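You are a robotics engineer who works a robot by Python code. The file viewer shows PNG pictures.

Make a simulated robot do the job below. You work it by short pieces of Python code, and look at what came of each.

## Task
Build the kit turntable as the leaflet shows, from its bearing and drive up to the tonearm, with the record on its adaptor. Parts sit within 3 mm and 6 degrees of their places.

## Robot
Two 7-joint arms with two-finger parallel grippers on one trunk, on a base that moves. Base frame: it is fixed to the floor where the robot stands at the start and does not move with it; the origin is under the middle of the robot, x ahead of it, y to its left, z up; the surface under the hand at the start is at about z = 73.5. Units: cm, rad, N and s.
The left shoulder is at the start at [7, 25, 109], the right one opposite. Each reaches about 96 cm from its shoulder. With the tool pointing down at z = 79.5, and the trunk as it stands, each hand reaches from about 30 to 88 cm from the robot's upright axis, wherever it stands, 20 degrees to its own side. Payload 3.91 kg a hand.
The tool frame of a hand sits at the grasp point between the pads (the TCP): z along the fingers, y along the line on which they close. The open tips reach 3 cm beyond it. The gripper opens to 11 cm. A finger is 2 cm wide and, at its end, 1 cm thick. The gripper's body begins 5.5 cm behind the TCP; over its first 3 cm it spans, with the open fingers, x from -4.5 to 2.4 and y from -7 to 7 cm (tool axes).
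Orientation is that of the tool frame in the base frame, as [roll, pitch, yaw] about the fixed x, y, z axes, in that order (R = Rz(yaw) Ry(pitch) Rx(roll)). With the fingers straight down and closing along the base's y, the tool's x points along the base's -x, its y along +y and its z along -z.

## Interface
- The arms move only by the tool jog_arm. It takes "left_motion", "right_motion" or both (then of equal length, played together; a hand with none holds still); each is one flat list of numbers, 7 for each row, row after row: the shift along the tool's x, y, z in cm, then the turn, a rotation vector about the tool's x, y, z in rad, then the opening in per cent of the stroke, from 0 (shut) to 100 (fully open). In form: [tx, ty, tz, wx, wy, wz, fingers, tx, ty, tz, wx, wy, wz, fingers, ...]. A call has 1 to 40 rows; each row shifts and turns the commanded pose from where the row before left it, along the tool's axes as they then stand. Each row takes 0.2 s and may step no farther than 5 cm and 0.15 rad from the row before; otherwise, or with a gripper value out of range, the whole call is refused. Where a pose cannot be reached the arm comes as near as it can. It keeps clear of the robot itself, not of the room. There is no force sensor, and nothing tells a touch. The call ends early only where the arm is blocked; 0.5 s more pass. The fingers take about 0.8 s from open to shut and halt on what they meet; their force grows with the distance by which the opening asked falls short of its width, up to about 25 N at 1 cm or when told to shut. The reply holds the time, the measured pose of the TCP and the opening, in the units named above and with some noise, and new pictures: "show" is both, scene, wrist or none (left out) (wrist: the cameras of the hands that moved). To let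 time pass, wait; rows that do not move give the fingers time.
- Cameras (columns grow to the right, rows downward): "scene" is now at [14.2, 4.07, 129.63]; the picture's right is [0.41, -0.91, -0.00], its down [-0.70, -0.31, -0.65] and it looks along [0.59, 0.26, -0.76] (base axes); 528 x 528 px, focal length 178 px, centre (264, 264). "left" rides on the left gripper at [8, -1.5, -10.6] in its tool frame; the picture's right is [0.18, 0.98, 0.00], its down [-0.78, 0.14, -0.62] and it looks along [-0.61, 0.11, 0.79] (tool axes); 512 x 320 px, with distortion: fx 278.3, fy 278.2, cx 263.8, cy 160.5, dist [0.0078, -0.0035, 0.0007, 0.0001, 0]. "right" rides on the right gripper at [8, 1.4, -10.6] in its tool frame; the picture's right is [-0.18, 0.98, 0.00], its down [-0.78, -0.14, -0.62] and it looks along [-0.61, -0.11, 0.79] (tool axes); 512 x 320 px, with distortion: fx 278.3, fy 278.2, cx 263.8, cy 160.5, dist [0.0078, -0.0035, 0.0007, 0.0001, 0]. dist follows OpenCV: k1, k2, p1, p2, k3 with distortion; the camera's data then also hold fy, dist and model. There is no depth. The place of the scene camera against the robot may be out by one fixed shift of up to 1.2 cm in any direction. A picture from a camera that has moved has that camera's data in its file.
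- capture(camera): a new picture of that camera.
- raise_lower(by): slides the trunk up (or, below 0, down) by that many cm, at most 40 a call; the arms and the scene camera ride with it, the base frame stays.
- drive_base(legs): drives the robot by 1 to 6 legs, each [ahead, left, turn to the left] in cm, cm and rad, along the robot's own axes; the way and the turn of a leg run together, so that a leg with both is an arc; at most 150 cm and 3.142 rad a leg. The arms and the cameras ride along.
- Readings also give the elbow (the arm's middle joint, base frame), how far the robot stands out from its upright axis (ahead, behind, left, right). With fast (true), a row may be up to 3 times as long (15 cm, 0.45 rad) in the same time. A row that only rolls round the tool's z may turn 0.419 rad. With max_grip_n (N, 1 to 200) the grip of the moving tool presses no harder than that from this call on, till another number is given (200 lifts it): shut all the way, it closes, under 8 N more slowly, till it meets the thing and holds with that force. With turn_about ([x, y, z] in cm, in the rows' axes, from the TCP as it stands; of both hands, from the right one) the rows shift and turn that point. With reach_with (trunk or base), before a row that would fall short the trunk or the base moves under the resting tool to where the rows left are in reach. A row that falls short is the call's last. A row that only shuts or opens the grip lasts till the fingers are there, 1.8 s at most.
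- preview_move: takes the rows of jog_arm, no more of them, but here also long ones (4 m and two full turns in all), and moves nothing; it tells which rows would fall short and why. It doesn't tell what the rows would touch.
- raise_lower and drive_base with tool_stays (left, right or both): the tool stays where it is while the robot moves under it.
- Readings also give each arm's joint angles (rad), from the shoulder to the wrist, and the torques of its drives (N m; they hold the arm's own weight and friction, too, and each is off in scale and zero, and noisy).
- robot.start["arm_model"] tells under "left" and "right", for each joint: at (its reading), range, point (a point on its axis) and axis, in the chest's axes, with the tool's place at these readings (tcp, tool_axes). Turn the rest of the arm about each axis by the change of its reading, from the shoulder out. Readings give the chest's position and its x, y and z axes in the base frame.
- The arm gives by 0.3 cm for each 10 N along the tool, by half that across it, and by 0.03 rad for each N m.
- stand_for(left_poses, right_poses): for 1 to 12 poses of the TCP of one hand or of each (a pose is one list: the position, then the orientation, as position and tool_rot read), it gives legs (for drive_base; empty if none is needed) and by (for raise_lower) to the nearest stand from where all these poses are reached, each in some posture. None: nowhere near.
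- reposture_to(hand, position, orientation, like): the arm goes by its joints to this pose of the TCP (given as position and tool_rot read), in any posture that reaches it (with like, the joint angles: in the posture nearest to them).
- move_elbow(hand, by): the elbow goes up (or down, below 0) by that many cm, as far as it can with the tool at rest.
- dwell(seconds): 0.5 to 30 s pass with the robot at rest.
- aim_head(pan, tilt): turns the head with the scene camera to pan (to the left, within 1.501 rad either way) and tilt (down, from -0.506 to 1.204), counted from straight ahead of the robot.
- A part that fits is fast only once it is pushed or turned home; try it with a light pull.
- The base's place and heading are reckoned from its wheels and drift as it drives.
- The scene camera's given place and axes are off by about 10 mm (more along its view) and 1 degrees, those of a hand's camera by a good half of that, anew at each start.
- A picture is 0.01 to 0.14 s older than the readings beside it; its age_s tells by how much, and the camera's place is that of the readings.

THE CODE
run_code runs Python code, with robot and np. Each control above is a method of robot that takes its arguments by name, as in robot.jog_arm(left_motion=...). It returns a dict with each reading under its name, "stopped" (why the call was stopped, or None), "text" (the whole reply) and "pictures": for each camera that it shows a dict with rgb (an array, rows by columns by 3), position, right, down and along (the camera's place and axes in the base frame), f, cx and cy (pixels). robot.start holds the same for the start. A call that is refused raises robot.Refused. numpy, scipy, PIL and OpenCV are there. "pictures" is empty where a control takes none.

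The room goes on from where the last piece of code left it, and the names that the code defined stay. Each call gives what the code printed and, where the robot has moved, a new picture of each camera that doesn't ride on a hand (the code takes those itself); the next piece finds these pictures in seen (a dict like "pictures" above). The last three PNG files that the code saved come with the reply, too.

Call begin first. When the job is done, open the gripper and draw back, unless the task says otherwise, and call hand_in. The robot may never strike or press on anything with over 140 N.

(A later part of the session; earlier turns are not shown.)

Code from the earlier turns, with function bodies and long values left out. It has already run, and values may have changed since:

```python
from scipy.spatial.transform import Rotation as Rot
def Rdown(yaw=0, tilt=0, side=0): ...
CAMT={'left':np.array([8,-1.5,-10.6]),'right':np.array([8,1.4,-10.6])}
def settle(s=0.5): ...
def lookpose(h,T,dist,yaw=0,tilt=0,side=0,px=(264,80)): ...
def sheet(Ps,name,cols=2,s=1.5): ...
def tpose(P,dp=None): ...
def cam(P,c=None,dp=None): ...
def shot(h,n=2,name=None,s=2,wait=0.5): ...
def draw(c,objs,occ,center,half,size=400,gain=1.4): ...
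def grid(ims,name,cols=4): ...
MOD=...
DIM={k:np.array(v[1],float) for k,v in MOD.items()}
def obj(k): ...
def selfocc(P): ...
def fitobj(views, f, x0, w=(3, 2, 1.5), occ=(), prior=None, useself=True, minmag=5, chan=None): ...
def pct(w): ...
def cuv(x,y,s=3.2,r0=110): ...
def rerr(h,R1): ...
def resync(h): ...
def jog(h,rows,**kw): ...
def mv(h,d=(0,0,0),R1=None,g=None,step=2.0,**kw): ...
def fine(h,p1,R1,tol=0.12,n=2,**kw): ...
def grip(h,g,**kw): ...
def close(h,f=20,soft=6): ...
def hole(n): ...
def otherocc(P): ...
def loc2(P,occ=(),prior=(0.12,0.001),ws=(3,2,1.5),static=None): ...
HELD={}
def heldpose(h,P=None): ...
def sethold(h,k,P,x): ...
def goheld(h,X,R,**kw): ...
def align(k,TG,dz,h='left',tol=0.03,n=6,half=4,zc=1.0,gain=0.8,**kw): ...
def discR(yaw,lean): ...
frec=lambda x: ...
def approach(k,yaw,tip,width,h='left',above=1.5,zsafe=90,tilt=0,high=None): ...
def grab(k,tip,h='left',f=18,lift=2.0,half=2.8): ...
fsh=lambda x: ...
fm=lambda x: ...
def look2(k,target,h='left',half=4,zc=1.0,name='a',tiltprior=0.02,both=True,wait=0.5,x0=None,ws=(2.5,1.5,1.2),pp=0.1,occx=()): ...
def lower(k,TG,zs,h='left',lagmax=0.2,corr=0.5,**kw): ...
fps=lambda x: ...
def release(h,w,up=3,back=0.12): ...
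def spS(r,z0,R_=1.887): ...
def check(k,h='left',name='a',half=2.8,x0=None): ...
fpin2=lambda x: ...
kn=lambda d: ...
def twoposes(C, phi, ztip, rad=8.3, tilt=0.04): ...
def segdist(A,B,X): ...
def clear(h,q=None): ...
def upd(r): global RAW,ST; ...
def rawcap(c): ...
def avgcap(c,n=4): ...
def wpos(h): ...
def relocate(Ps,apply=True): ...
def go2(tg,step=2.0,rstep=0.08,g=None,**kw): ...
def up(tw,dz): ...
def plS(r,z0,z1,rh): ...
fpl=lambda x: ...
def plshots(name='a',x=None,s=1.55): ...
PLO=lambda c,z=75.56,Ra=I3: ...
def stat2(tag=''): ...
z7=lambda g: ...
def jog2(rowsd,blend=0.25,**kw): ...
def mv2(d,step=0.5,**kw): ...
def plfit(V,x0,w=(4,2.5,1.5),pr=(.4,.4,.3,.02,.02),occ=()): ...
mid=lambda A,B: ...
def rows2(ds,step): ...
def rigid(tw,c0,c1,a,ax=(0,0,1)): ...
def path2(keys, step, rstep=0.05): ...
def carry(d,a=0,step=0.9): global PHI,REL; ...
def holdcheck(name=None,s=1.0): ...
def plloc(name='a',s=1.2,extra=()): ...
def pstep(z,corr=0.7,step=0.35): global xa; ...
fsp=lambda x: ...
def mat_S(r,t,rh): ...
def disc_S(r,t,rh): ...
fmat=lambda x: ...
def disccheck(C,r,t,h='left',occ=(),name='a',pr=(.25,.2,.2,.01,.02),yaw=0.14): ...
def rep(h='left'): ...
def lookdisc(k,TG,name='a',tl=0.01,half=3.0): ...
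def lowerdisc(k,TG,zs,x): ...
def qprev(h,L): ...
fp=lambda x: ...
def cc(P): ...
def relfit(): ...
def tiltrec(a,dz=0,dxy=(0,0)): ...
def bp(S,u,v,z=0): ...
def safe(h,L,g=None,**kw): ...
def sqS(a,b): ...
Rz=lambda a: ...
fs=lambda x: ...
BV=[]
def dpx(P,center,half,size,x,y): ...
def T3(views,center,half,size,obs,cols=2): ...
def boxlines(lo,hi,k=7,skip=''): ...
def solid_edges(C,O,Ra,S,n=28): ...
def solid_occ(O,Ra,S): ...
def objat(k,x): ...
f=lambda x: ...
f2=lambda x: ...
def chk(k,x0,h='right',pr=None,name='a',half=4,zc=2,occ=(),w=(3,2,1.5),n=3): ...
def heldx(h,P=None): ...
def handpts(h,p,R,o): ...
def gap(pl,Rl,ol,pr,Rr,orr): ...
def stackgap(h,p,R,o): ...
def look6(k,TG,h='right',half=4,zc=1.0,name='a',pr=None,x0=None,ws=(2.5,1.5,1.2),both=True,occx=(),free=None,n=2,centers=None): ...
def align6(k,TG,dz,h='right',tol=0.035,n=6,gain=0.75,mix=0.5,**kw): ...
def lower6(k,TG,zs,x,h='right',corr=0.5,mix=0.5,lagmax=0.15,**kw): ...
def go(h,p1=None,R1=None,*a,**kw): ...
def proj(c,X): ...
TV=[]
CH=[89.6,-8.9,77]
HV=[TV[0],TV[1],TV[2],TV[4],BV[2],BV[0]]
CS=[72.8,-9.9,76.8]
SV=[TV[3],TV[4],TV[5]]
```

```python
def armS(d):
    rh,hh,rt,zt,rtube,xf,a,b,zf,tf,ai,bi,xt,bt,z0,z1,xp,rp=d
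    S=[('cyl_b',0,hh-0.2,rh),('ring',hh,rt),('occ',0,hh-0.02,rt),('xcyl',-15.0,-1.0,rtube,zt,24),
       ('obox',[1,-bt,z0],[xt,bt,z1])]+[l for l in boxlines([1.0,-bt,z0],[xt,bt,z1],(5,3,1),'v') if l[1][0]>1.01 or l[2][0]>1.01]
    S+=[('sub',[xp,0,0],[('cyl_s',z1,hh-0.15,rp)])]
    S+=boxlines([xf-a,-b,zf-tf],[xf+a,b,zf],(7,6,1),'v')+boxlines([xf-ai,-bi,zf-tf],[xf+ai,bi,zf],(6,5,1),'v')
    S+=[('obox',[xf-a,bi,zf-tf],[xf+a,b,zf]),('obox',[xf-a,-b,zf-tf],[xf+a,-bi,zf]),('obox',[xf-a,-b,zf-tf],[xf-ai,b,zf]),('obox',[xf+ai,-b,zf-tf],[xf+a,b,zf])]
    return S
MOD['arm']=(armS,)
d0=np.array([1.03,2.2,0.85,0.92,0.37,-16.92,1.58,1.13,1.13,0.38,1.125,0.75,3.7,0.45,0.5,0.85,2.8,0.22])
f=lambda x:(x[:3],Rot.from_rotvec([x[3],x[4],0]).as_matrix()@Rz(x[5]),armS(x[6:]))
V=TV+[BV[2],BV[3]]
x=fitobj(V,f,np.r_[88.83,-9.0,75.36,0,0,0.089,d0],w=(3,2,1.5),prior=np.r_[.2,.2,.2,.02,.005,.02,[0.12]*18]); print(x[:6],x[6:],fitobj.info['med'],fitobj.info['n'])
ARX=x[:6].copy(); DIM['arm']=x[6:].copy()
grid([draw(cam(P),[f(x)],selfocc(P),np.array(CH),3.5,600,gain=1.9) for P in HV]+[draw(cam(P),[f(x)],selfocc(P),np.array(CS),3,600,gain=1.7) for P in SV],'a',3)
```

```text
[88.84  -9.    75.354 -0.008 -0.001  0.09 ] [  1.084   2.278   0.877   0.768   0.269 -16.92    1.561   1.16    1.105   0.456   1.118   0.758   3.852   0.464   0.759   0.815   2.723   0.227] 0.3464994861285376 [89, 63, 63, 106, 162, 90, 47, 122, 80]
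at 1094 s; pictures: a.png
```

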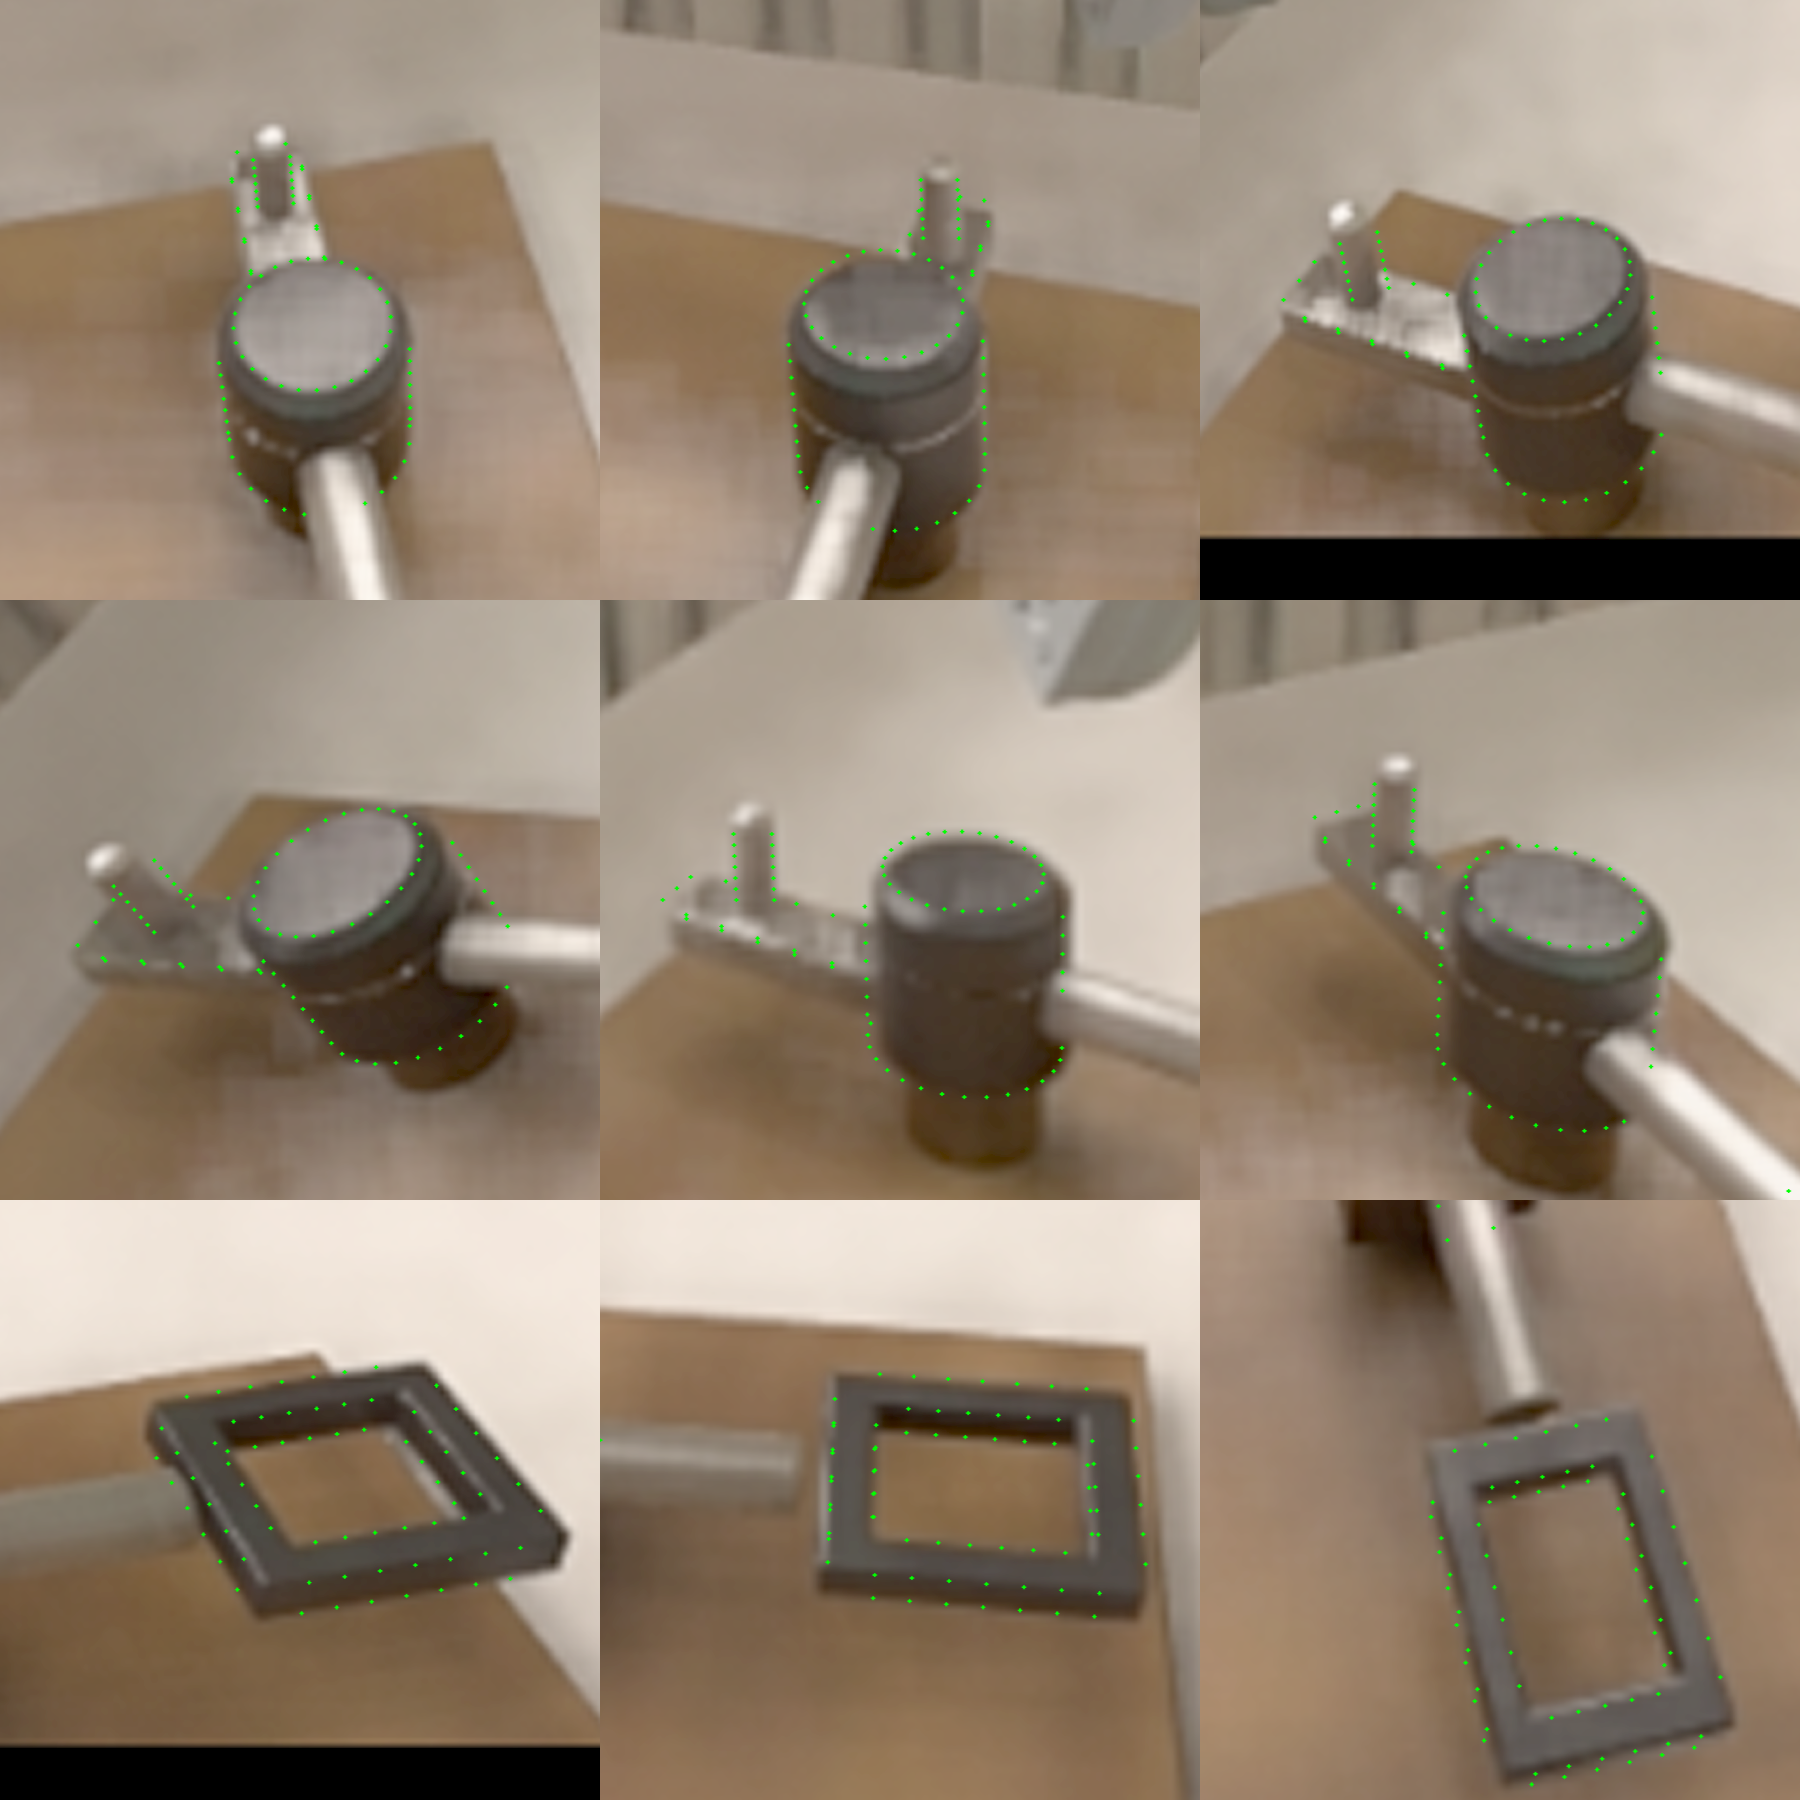

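```python
DIM['arm'][[1,3,4,12,14,15]]=[2.22,0.92,0.40,3.75,0.45,0.82]
def armS2(d):
    S=armS(d); return [s if s[0]!='xcyl' else s[:5]+(1,) for s in S]
MOD['arm']=(armS2,)
Ra_=Rdown(0.09,0.15); G=np.r_[ARX[:2],76.55]-2.15*Ra_[:,2]; print(G,G+3*Ra_[:,2])
safe('right',[([84,-8.5,86],Ra_),(G+[0,0,5],Ra_)],g=pct(4.0)); go('right',G+[0,0,2.8],Ra_,step=0.7)
ARX[3:5]=0
x=chk('arm',ARX,zc=1,half=4,pr=[.15,.15,.03,.005,.003,.005]); print('grip point in tool',Ra_.T@(x[:3]+[0,0,1.2]-G))
```

```text
[88.52  -9.029 78.676] [88.967 -8.989 75.71 ]
arm [88.861 -8.878 75.352  0.     0.001  0.09 ] origin in tool [ 0.556 -0.101  5.995] z axis in tool [-0.15  -0.001 -0.989] x axis [-0.989 -0.003  0.15 ] med 0.18 [74] open 3.96 lag [-0.3  1.7 -0.9]
grip point in tool [-0.032  0.12   2.153]
at 1098 s; pictures: scene, a.png
```

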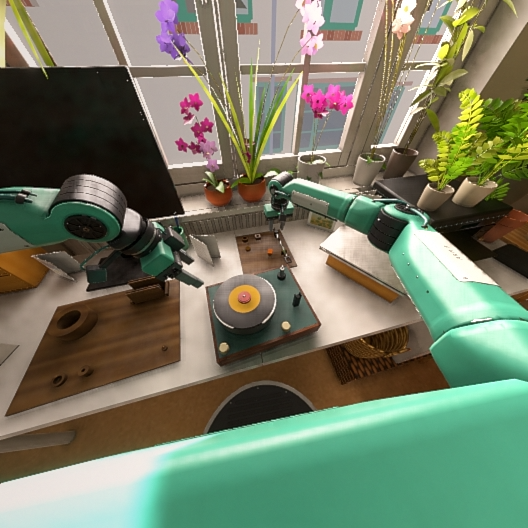

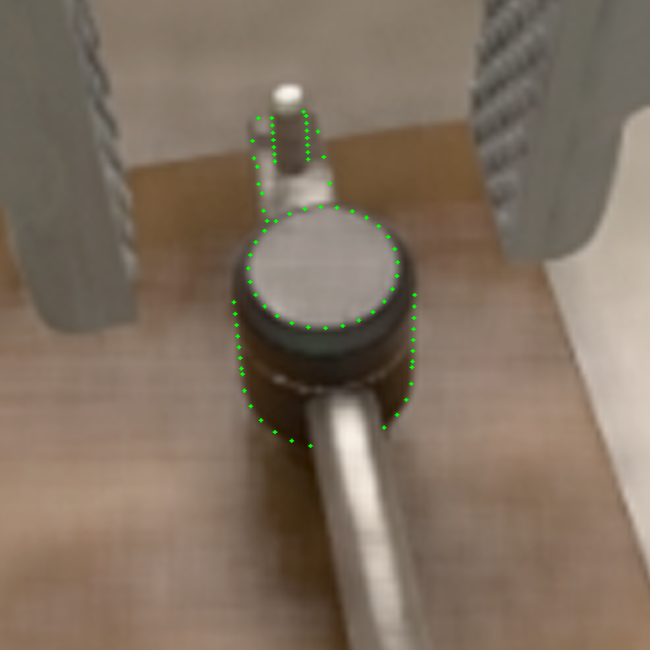

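```python
go('right',G+[0,-0.03,0],Ra_,step=0.6)
PRA=[.15,.15,.03,.005,.003,.005]
x=chk('arm',x,zc=1,half=4,pr=PRA); ims=[chk.im]
tp,tR=tpose(chk.P); dy=tR[:,1]@(x[:3]-tp); print('dy',dy)
if abs(dy)>0.06: mv('right',tR[:,1]*dy*0.8)
close('right',24,soft=4)
x=chk('arm',x,zc=1,half=4,pr=PRA); ims.append(chk.im); sethold('right','arm',chk.P,x); P0=chk.P
mv('right',[0.08,0,2.2],step=0.25)
settle(0.5); x0=heldx('right'); print(x0)
x=chk('arm',x0,zc=1,half=4,pr=[.1,.1,.05,.01,.02,.02]); ims.append(chk.im); grid(ims,'a',3); sheet([P0,chk.P],'b',cols=2,s=1.8)
```

```text
arm [88.827 -8.992 75.353 -0.001  0.003  0.093] origin in tool [0.039 0.099 3.22 ] z axis in tool [-0.151  0.    -0.989] x axis [-0.989 -0.     0.151] med 0.2 [70] open 3.96 lag [-1.  -0.6 -0.8]
dy 0.09891783206900552
closed 2.19 2.12
arm [88.913 -9.049 75.352 -0.001  0.003  0.094] origin in tool [ 0.013 -0.01   3.222] z axis in tool [-0.15   0.003 -0.989] x axis [-0.989  0.005  0.15 ] med 0.15 [51] open 2.12 lag [-0.4 -0.9 -0.9]
held [ 0.013 -0.01   3.222]
[89.099 -8.93  77.781 -0.002  0.003  0.093]
arm [89.015 -8.89  77.731 -0.004  0.011  0.095] origin in tool [ 0.045 -0.011  3.199] z axis in tool [-0.158  0.004 -0.987] x axis [-0.987  0.006  0.158] med 0.09 [58] open 2.12 lag [0.2 0.8 0.8]
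at 1108 s; pictures: scene, a.png, b.png
```

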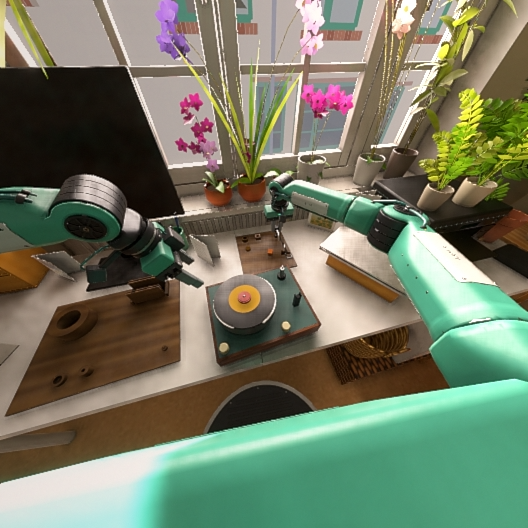

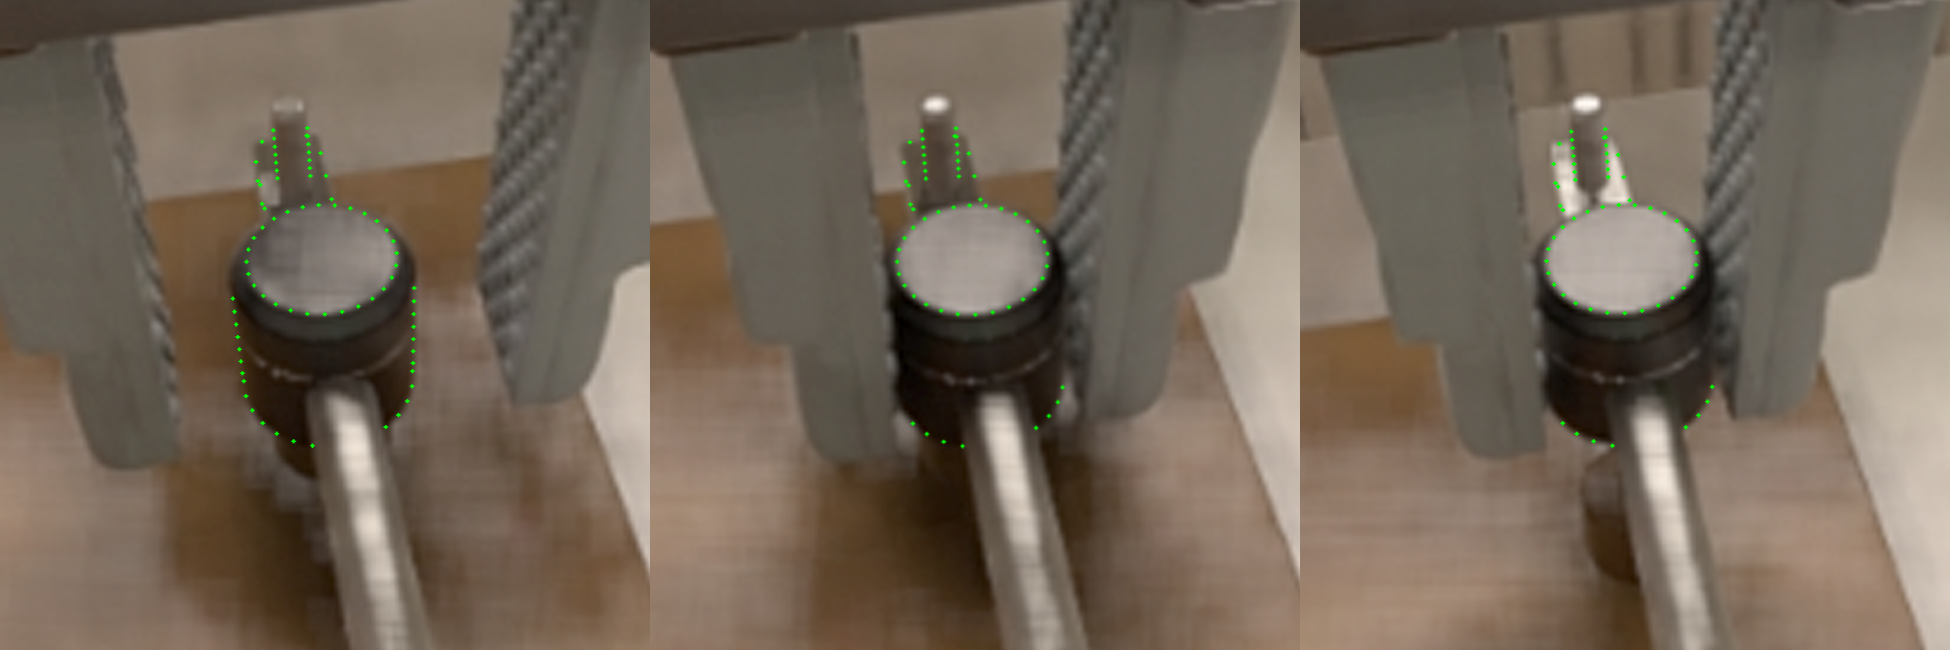

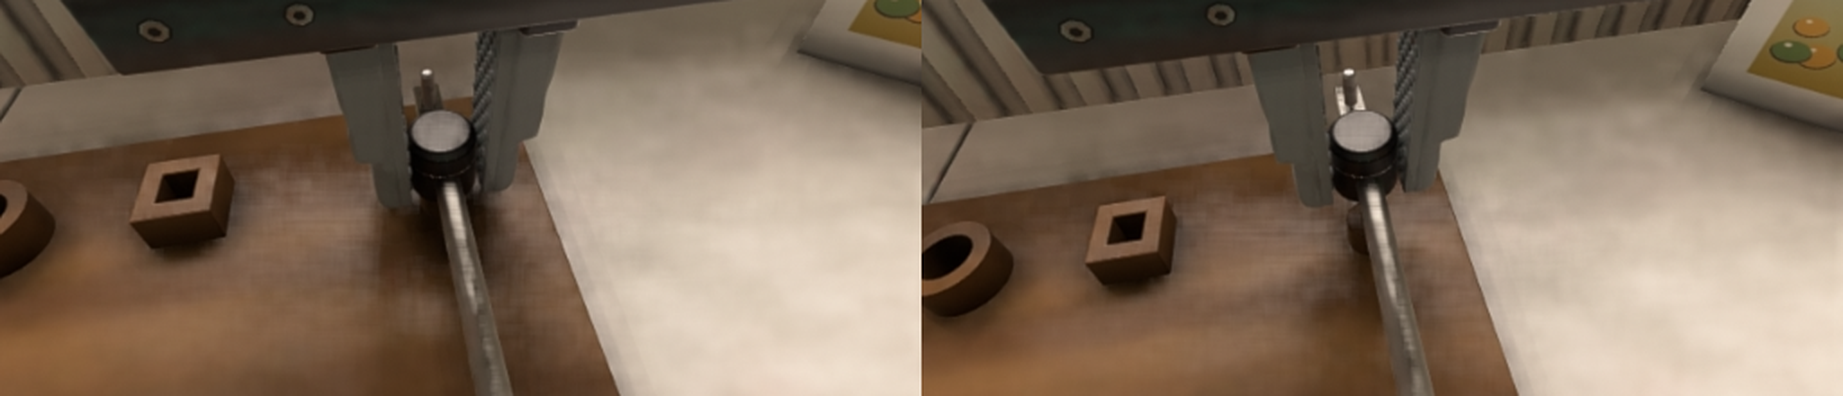

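```python
TAR=np.array([61.725,-5.155,84.45,0,0,0.182]); RAp=Rdown(0.178,0.15)
tps=[TAR[:3]+[0,0,dz]-RAp@HELD['right'][1] for dz in (0,2,4.5)]; print(tps)
for yw,tl,d,row in [(-1.4,0.7,28,100),(-1.4,0.8,28,90),(-1.2,0.8,27,90),(-1.4,0.6,30,110)]:
    p,R=lookpose('left',[57.5,-6,85.5],d,yw,tl,0,px=(264,row))
    print(yw,tl,p.round(1),(p+R@CAMT['left']).round(1),'gap',[round(float(gap(p,R,3,q,RAp,2.2)),1) for q in tps],'stack',round(stackgap('left',p,R,3),1),qprev('left',[(p+[0,5,2],R),(p,R)])[:70])
print(qprev('right',[([88,-9,92.5],Ra_),(tps[2],RAp),(tps[0],RAp)]))
```

```text
[array([61.262, -5.228, 87.638]), array([61.262, -5.228, 89.638]), array([61.262, -5.228, 92.138])]
-1.4 0.7 [54.7  6.1 94.2] [51.  18.6 97.1] gap [2.7, 3.4, 5.0] stack 5.5 every row is in reach
-1.4 0.8 [54.8  6.6 93.8] [51.1 19.4 95.4] gap [3.0, 3.8, 5.5] stack 5.2 every row is in reach
-1.2 0.8 [52.7  5.  93.4] [46.6 16.8 95.1] gap [2.5, 3.6, 5.3] stack 5.2 every row is in reach
-1.4 0.6 [54.2  7.3 95.5] [50.6 19.5 99.7] gap [4.1, 4.3, 5.4] stack 6.5 every row is in reach
every row is in reach
at 1108 s; pictures: scene
```

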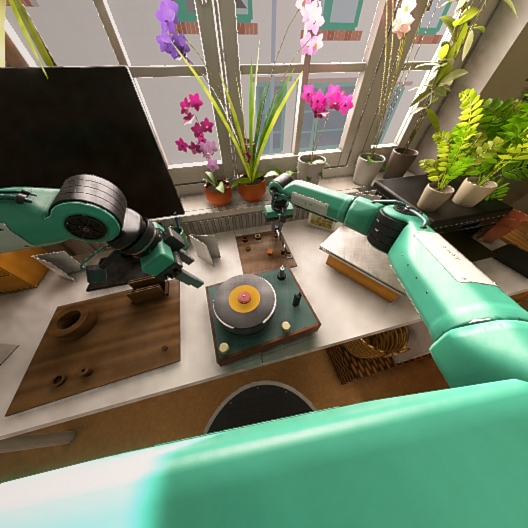

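```python
pL,RLo=lookpose('left',[57,-6,85.5],28.5,-1.4,0.9,0,px=(264,85)); print(pL,[round(float(gap(pL,RLo,1,q,RAp,2.2)),1) for q in tps],stackgap('left',pL,RLo,1))
assert min(gap(pL,RLo,1,q,RAp,2.2) for q in tps)>3.3 and stackgap('left',pL,RLo,1)>3
go('right',[88,-9,92.5],Ra_,step=2); go('right',tps[2],RAp,step=2.5); go('right',tps[2]-[0,0,1.5],RAp,step=0.7)
safe('left',[(pL+[0,5,2],RLo),(pL,RLo)],g=pct(1)); rep('left'); rep('right')
x=look6('arm',TAR,half=4,n=4,pr=[.15,.15,.1,.01,.02,.02],ws=(3,2,1.5),centers=[[0,0,-0.5],[-13,0,0]])
sheet(look6.V,'b',cols=2,s=1.8)
```

```text
[54.147  7.763 93.037] [4.2, 4.9, 6.7] 4.496814589276336
[54.3  7.8 93.2] elbow [ 48.  60. 108.] [1.524, 0.771, -1.649, 2.297, 1.293, -0.614, 0.225] leaflet [20.4 20.4] open 0.97
[61.3 -5.1 90.7] elbow [ 49. -42. 106.] [1.45, 0.707, -1.412, 2.107, -1.754, 1.63, -1.939] leaflet [ 84.9 101.1] open 2.12
loc [(0.08, 80, [-0.2, -0.4, 0.3]), (0.18, 68, [0.6, 0.6, 0.7])] fit 0.21 [61, 79]
  tool [-0.3  1.1 30.9 -1.2 -2.7  1.8] | fit [-0.5  0.9 31.2 -5.3  2.8  3.7] open 2.12 lag [-0.3  1.   0.5] tq [21.24, -0.28, 5.35, -1.0]
at 1117 s; pictures: scene, a.png, b.png
```

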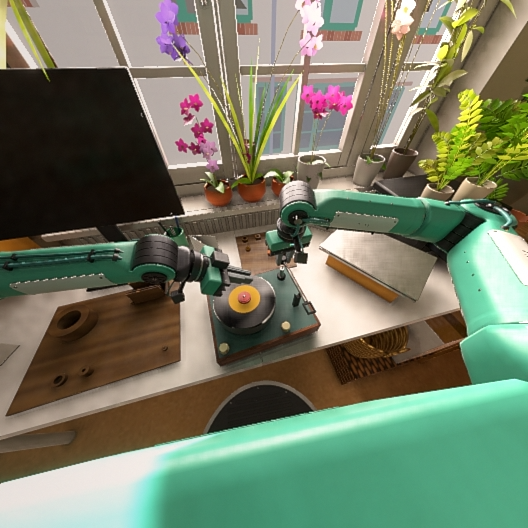

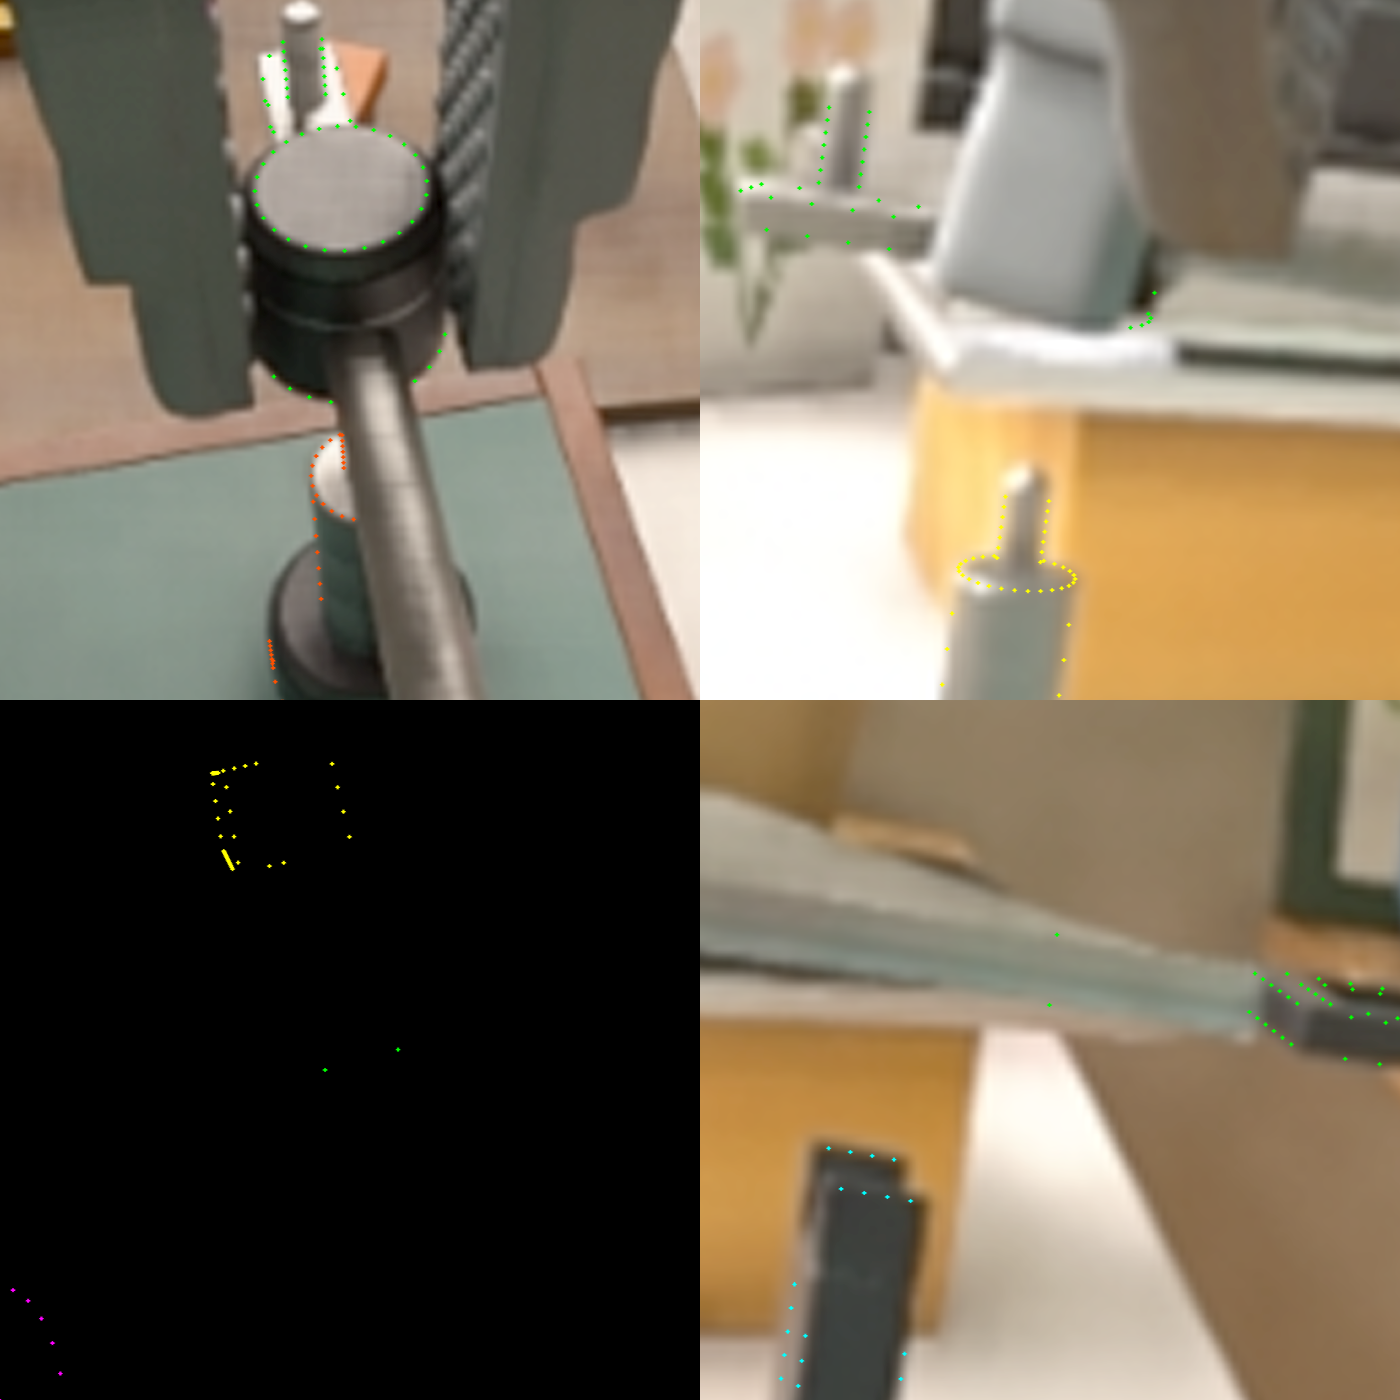

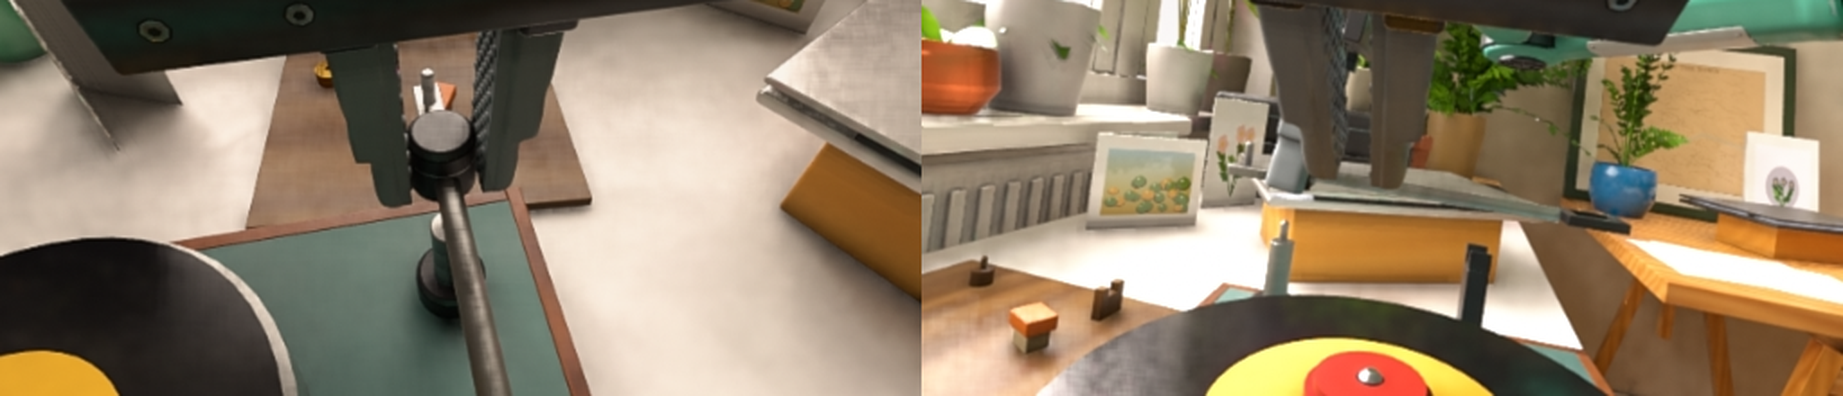

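```python
mv('right',[0.02,-0.07,-1.45],step=0.5)
KW=dict(half=3,pr=[.1,.1,.1,.008,.01,.01],centers=[[0,0,-0.3],[-11.2,0,0.5]])
x=align6('arm',TAR,1.55,mix=0.6,**KW)
```

```text
loc [(0.09, 63, [0.4, -0.2, -0.5]), (0.18, 66, [0.7, 0.7, 0.8])] fit 0.2 [60, 76]
  tool [-0.7  0.3 16.2 -0.8 -2.9  1.6] | fit [-0.9  0.2 16.4 -2.3  3.   2.1] open 2.12 lag [-1.5  0.8  1. ] tq [21.5, -0.84, 5.87, -1.04]
loc [(0.07, 66, [-0.3, -0.4, -0.7]), (0.21, 65, [0.7, 0.8, 0.8])] fit 0.25 [60, 78]
  tool [ 0.2  0.3 15.4 -0.7 -2.8  1.6] | fit [ 0.   0.2 15.6 -3.   2.   2.1] open 2.12 lag [-0.6  1.2  0.4] tq [21.66, -0.71, 5.8, -1.06]
at 1120 s; pictures: scene, a.png
```

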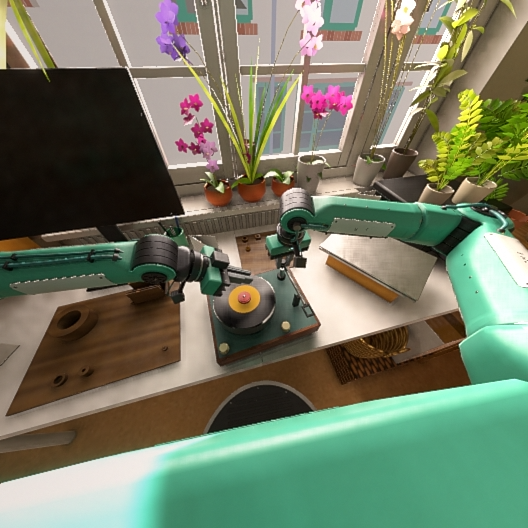

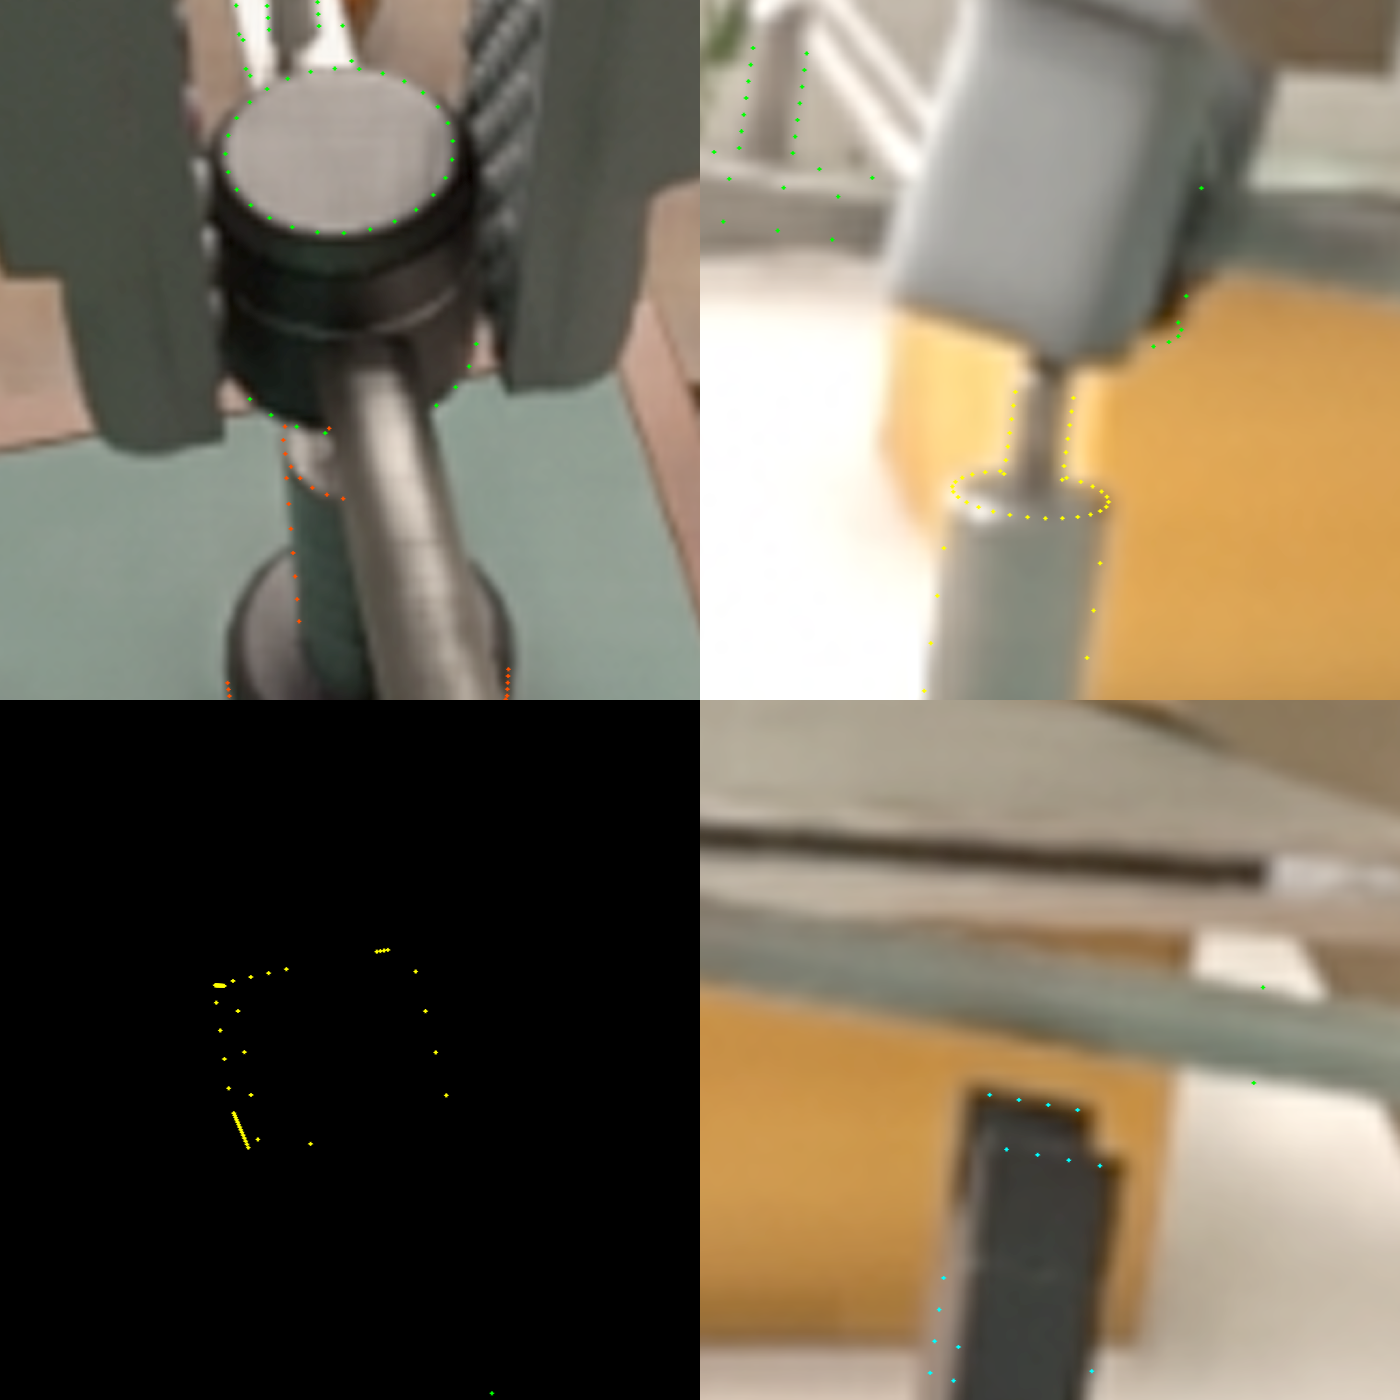

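```python
x=lower6('arm',TAR,[1.25,1.0,0.75,0.45],x,mix=0.6,**KW)
```

```text
loc [(0.08, 65, [0.0, 0.1, -0.8]), (0.16, 60, [0.7, 0.6, 0.8])] fit 0.22 [60, 79]
  tool [ 0.8  0.4 12.9 -0.7 -2.9  1.6] | fit [ 0.5  0.4 13.3 -2.3  2.8  1.1] open 2.12 lag [-0.2  0.9  1.1] tq [20.96, 0.28, 5.1, -1.34]
loc [(0.06, 61, [0.6, 0.0, -0.3]), (0.16, 56, [0.7, 0.7, 0.9])] fit 0.24 [59, 75]
  tool [ 0.8 -0.2  9.1 -0.7 -2.8  1.6] | fit [ 0.4 -0.3  9.6 -2.1  1.9  3.6] open 2.12 lag [-0.5  0.6 -0.1] tq [21.46, -1.57, 5.68, -1.04]
loc [(0.06, 59, [-0.0, -0.4, -1.0]), (0.19, 40, [0.7, 1.5, 0.1])] fit 0.24 [59, 72]
  tool [-0.2  0.2  7.8 -0.6 -2.8  1.6] | fit [-0.5  0.1  8.3 -1.4 -4.2  2.8] open 2.12 lag [-0.5  1.2  1.2] tq [21.62, -0.63, 5.48, -0.8]
loc [(0.09, 67, [0.3, -1.2, 0.1]), (0.14, 32, [0.7, 0.8, -0.2])] fit 0.26 [57, 81]
  tool [ 0.8  0.5  3.8 -0.7 -2.8  1.7] | fit [ 0.1  0.4  4.8 -0.  -5.6  0.5] open 2.12 lag [-0.1  2.5 -0.3] tq [21.07, -0.62, 5.17, -0.55]
at 1125 s; pictures: scene, a.png
```

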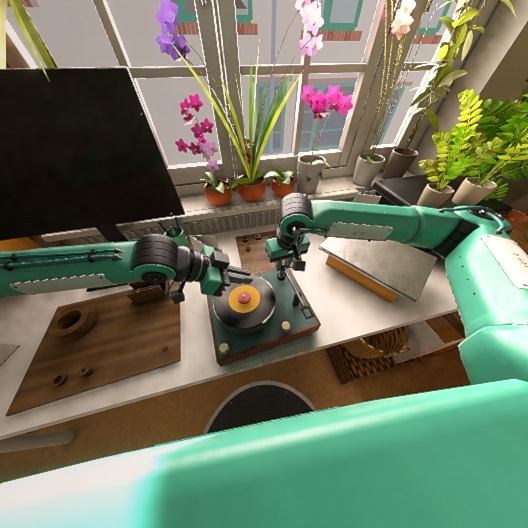

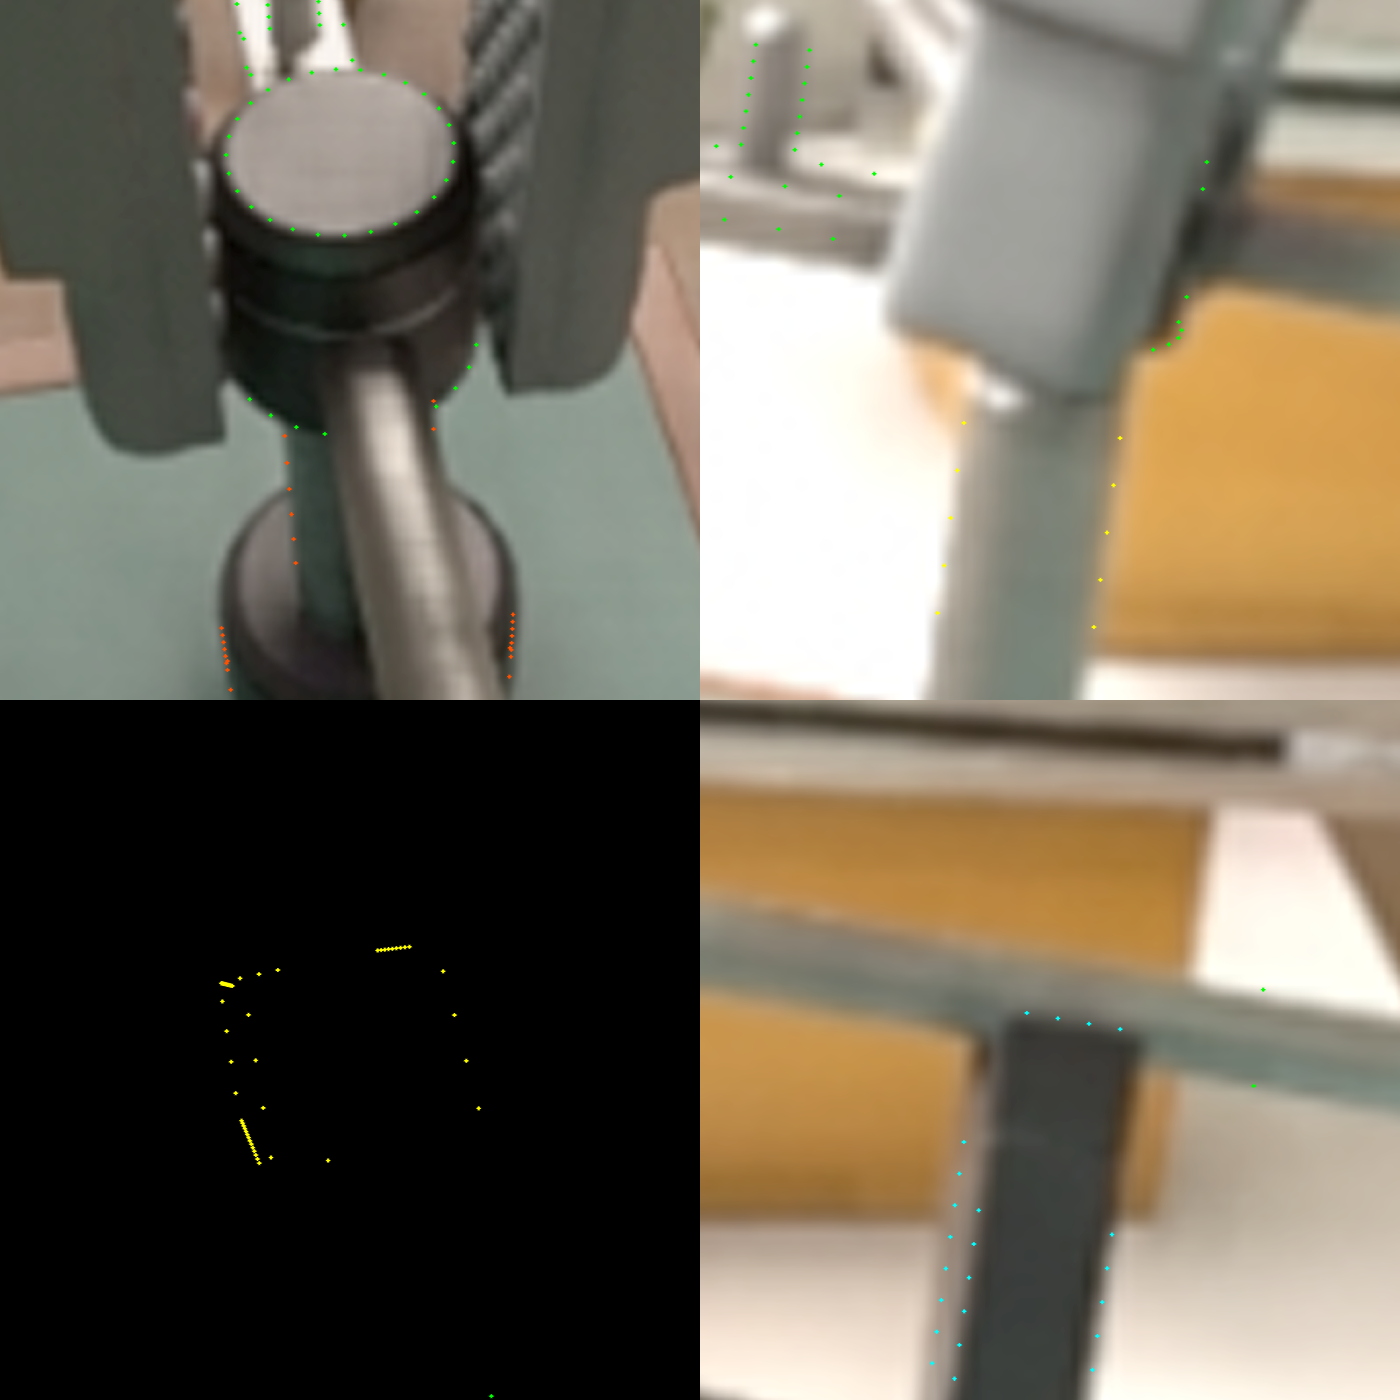

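```python
x=lower6('arm',TAR,[0.2,0.0],x,mix=0.6,corr=0.3,**KW)
mv('right',[0,0,-0.1]); x=look6('arm',TAR,**KW)
```

```text
loc [(0.06, 59, [-0.1, 0.8, -0.4]), (0.15, 32, [0.6, 0.6, -0.0])] fit 0.21 [57, 73]
  tool [ 0.5 -0.3  1.7 -0.7 -2.8  1.6] | fit [ 0.2 -0.4  2.1 -0.1 -3.2  2.1] open 2.12 lag [ 0.2 -0.3  0.5] tq [21.89, -1.47, 4.89, -1.31]
loc [(0.06, 61, [0.7, -0.0, -0.7]), (0.14, 33, [0.6, 0.6, 0.3])] fit 0.23 [59, 74]
  tool [ 0.2 -0.  -0.6 -0.7 -2.8  1.7] | fit [-0.1 -0.1 -0.1 -1.2 -2.7  4.3] open 2.12 lag [-0.8  0.7  0.4] tq [21.06, -0.65, 5.38, -0.66]
loc [(0.07, 59, [0.9, 0.3, -0.2]), (0.15, 32, [0.6, 0.8, 0.3])] fit 0.21 [58, 73]
  tool [ 0.2  0.1 -1.5 -1.1 -0.8  1.6] | fit [-0.1 -0.  -1.  -2.1  1.1  2.1] open 2.12 lag [-1.   0.6  0.1] tq [20.98, -0.72, 4.7, -0.64]
at 1128 s; pictures: scene, a.png
```

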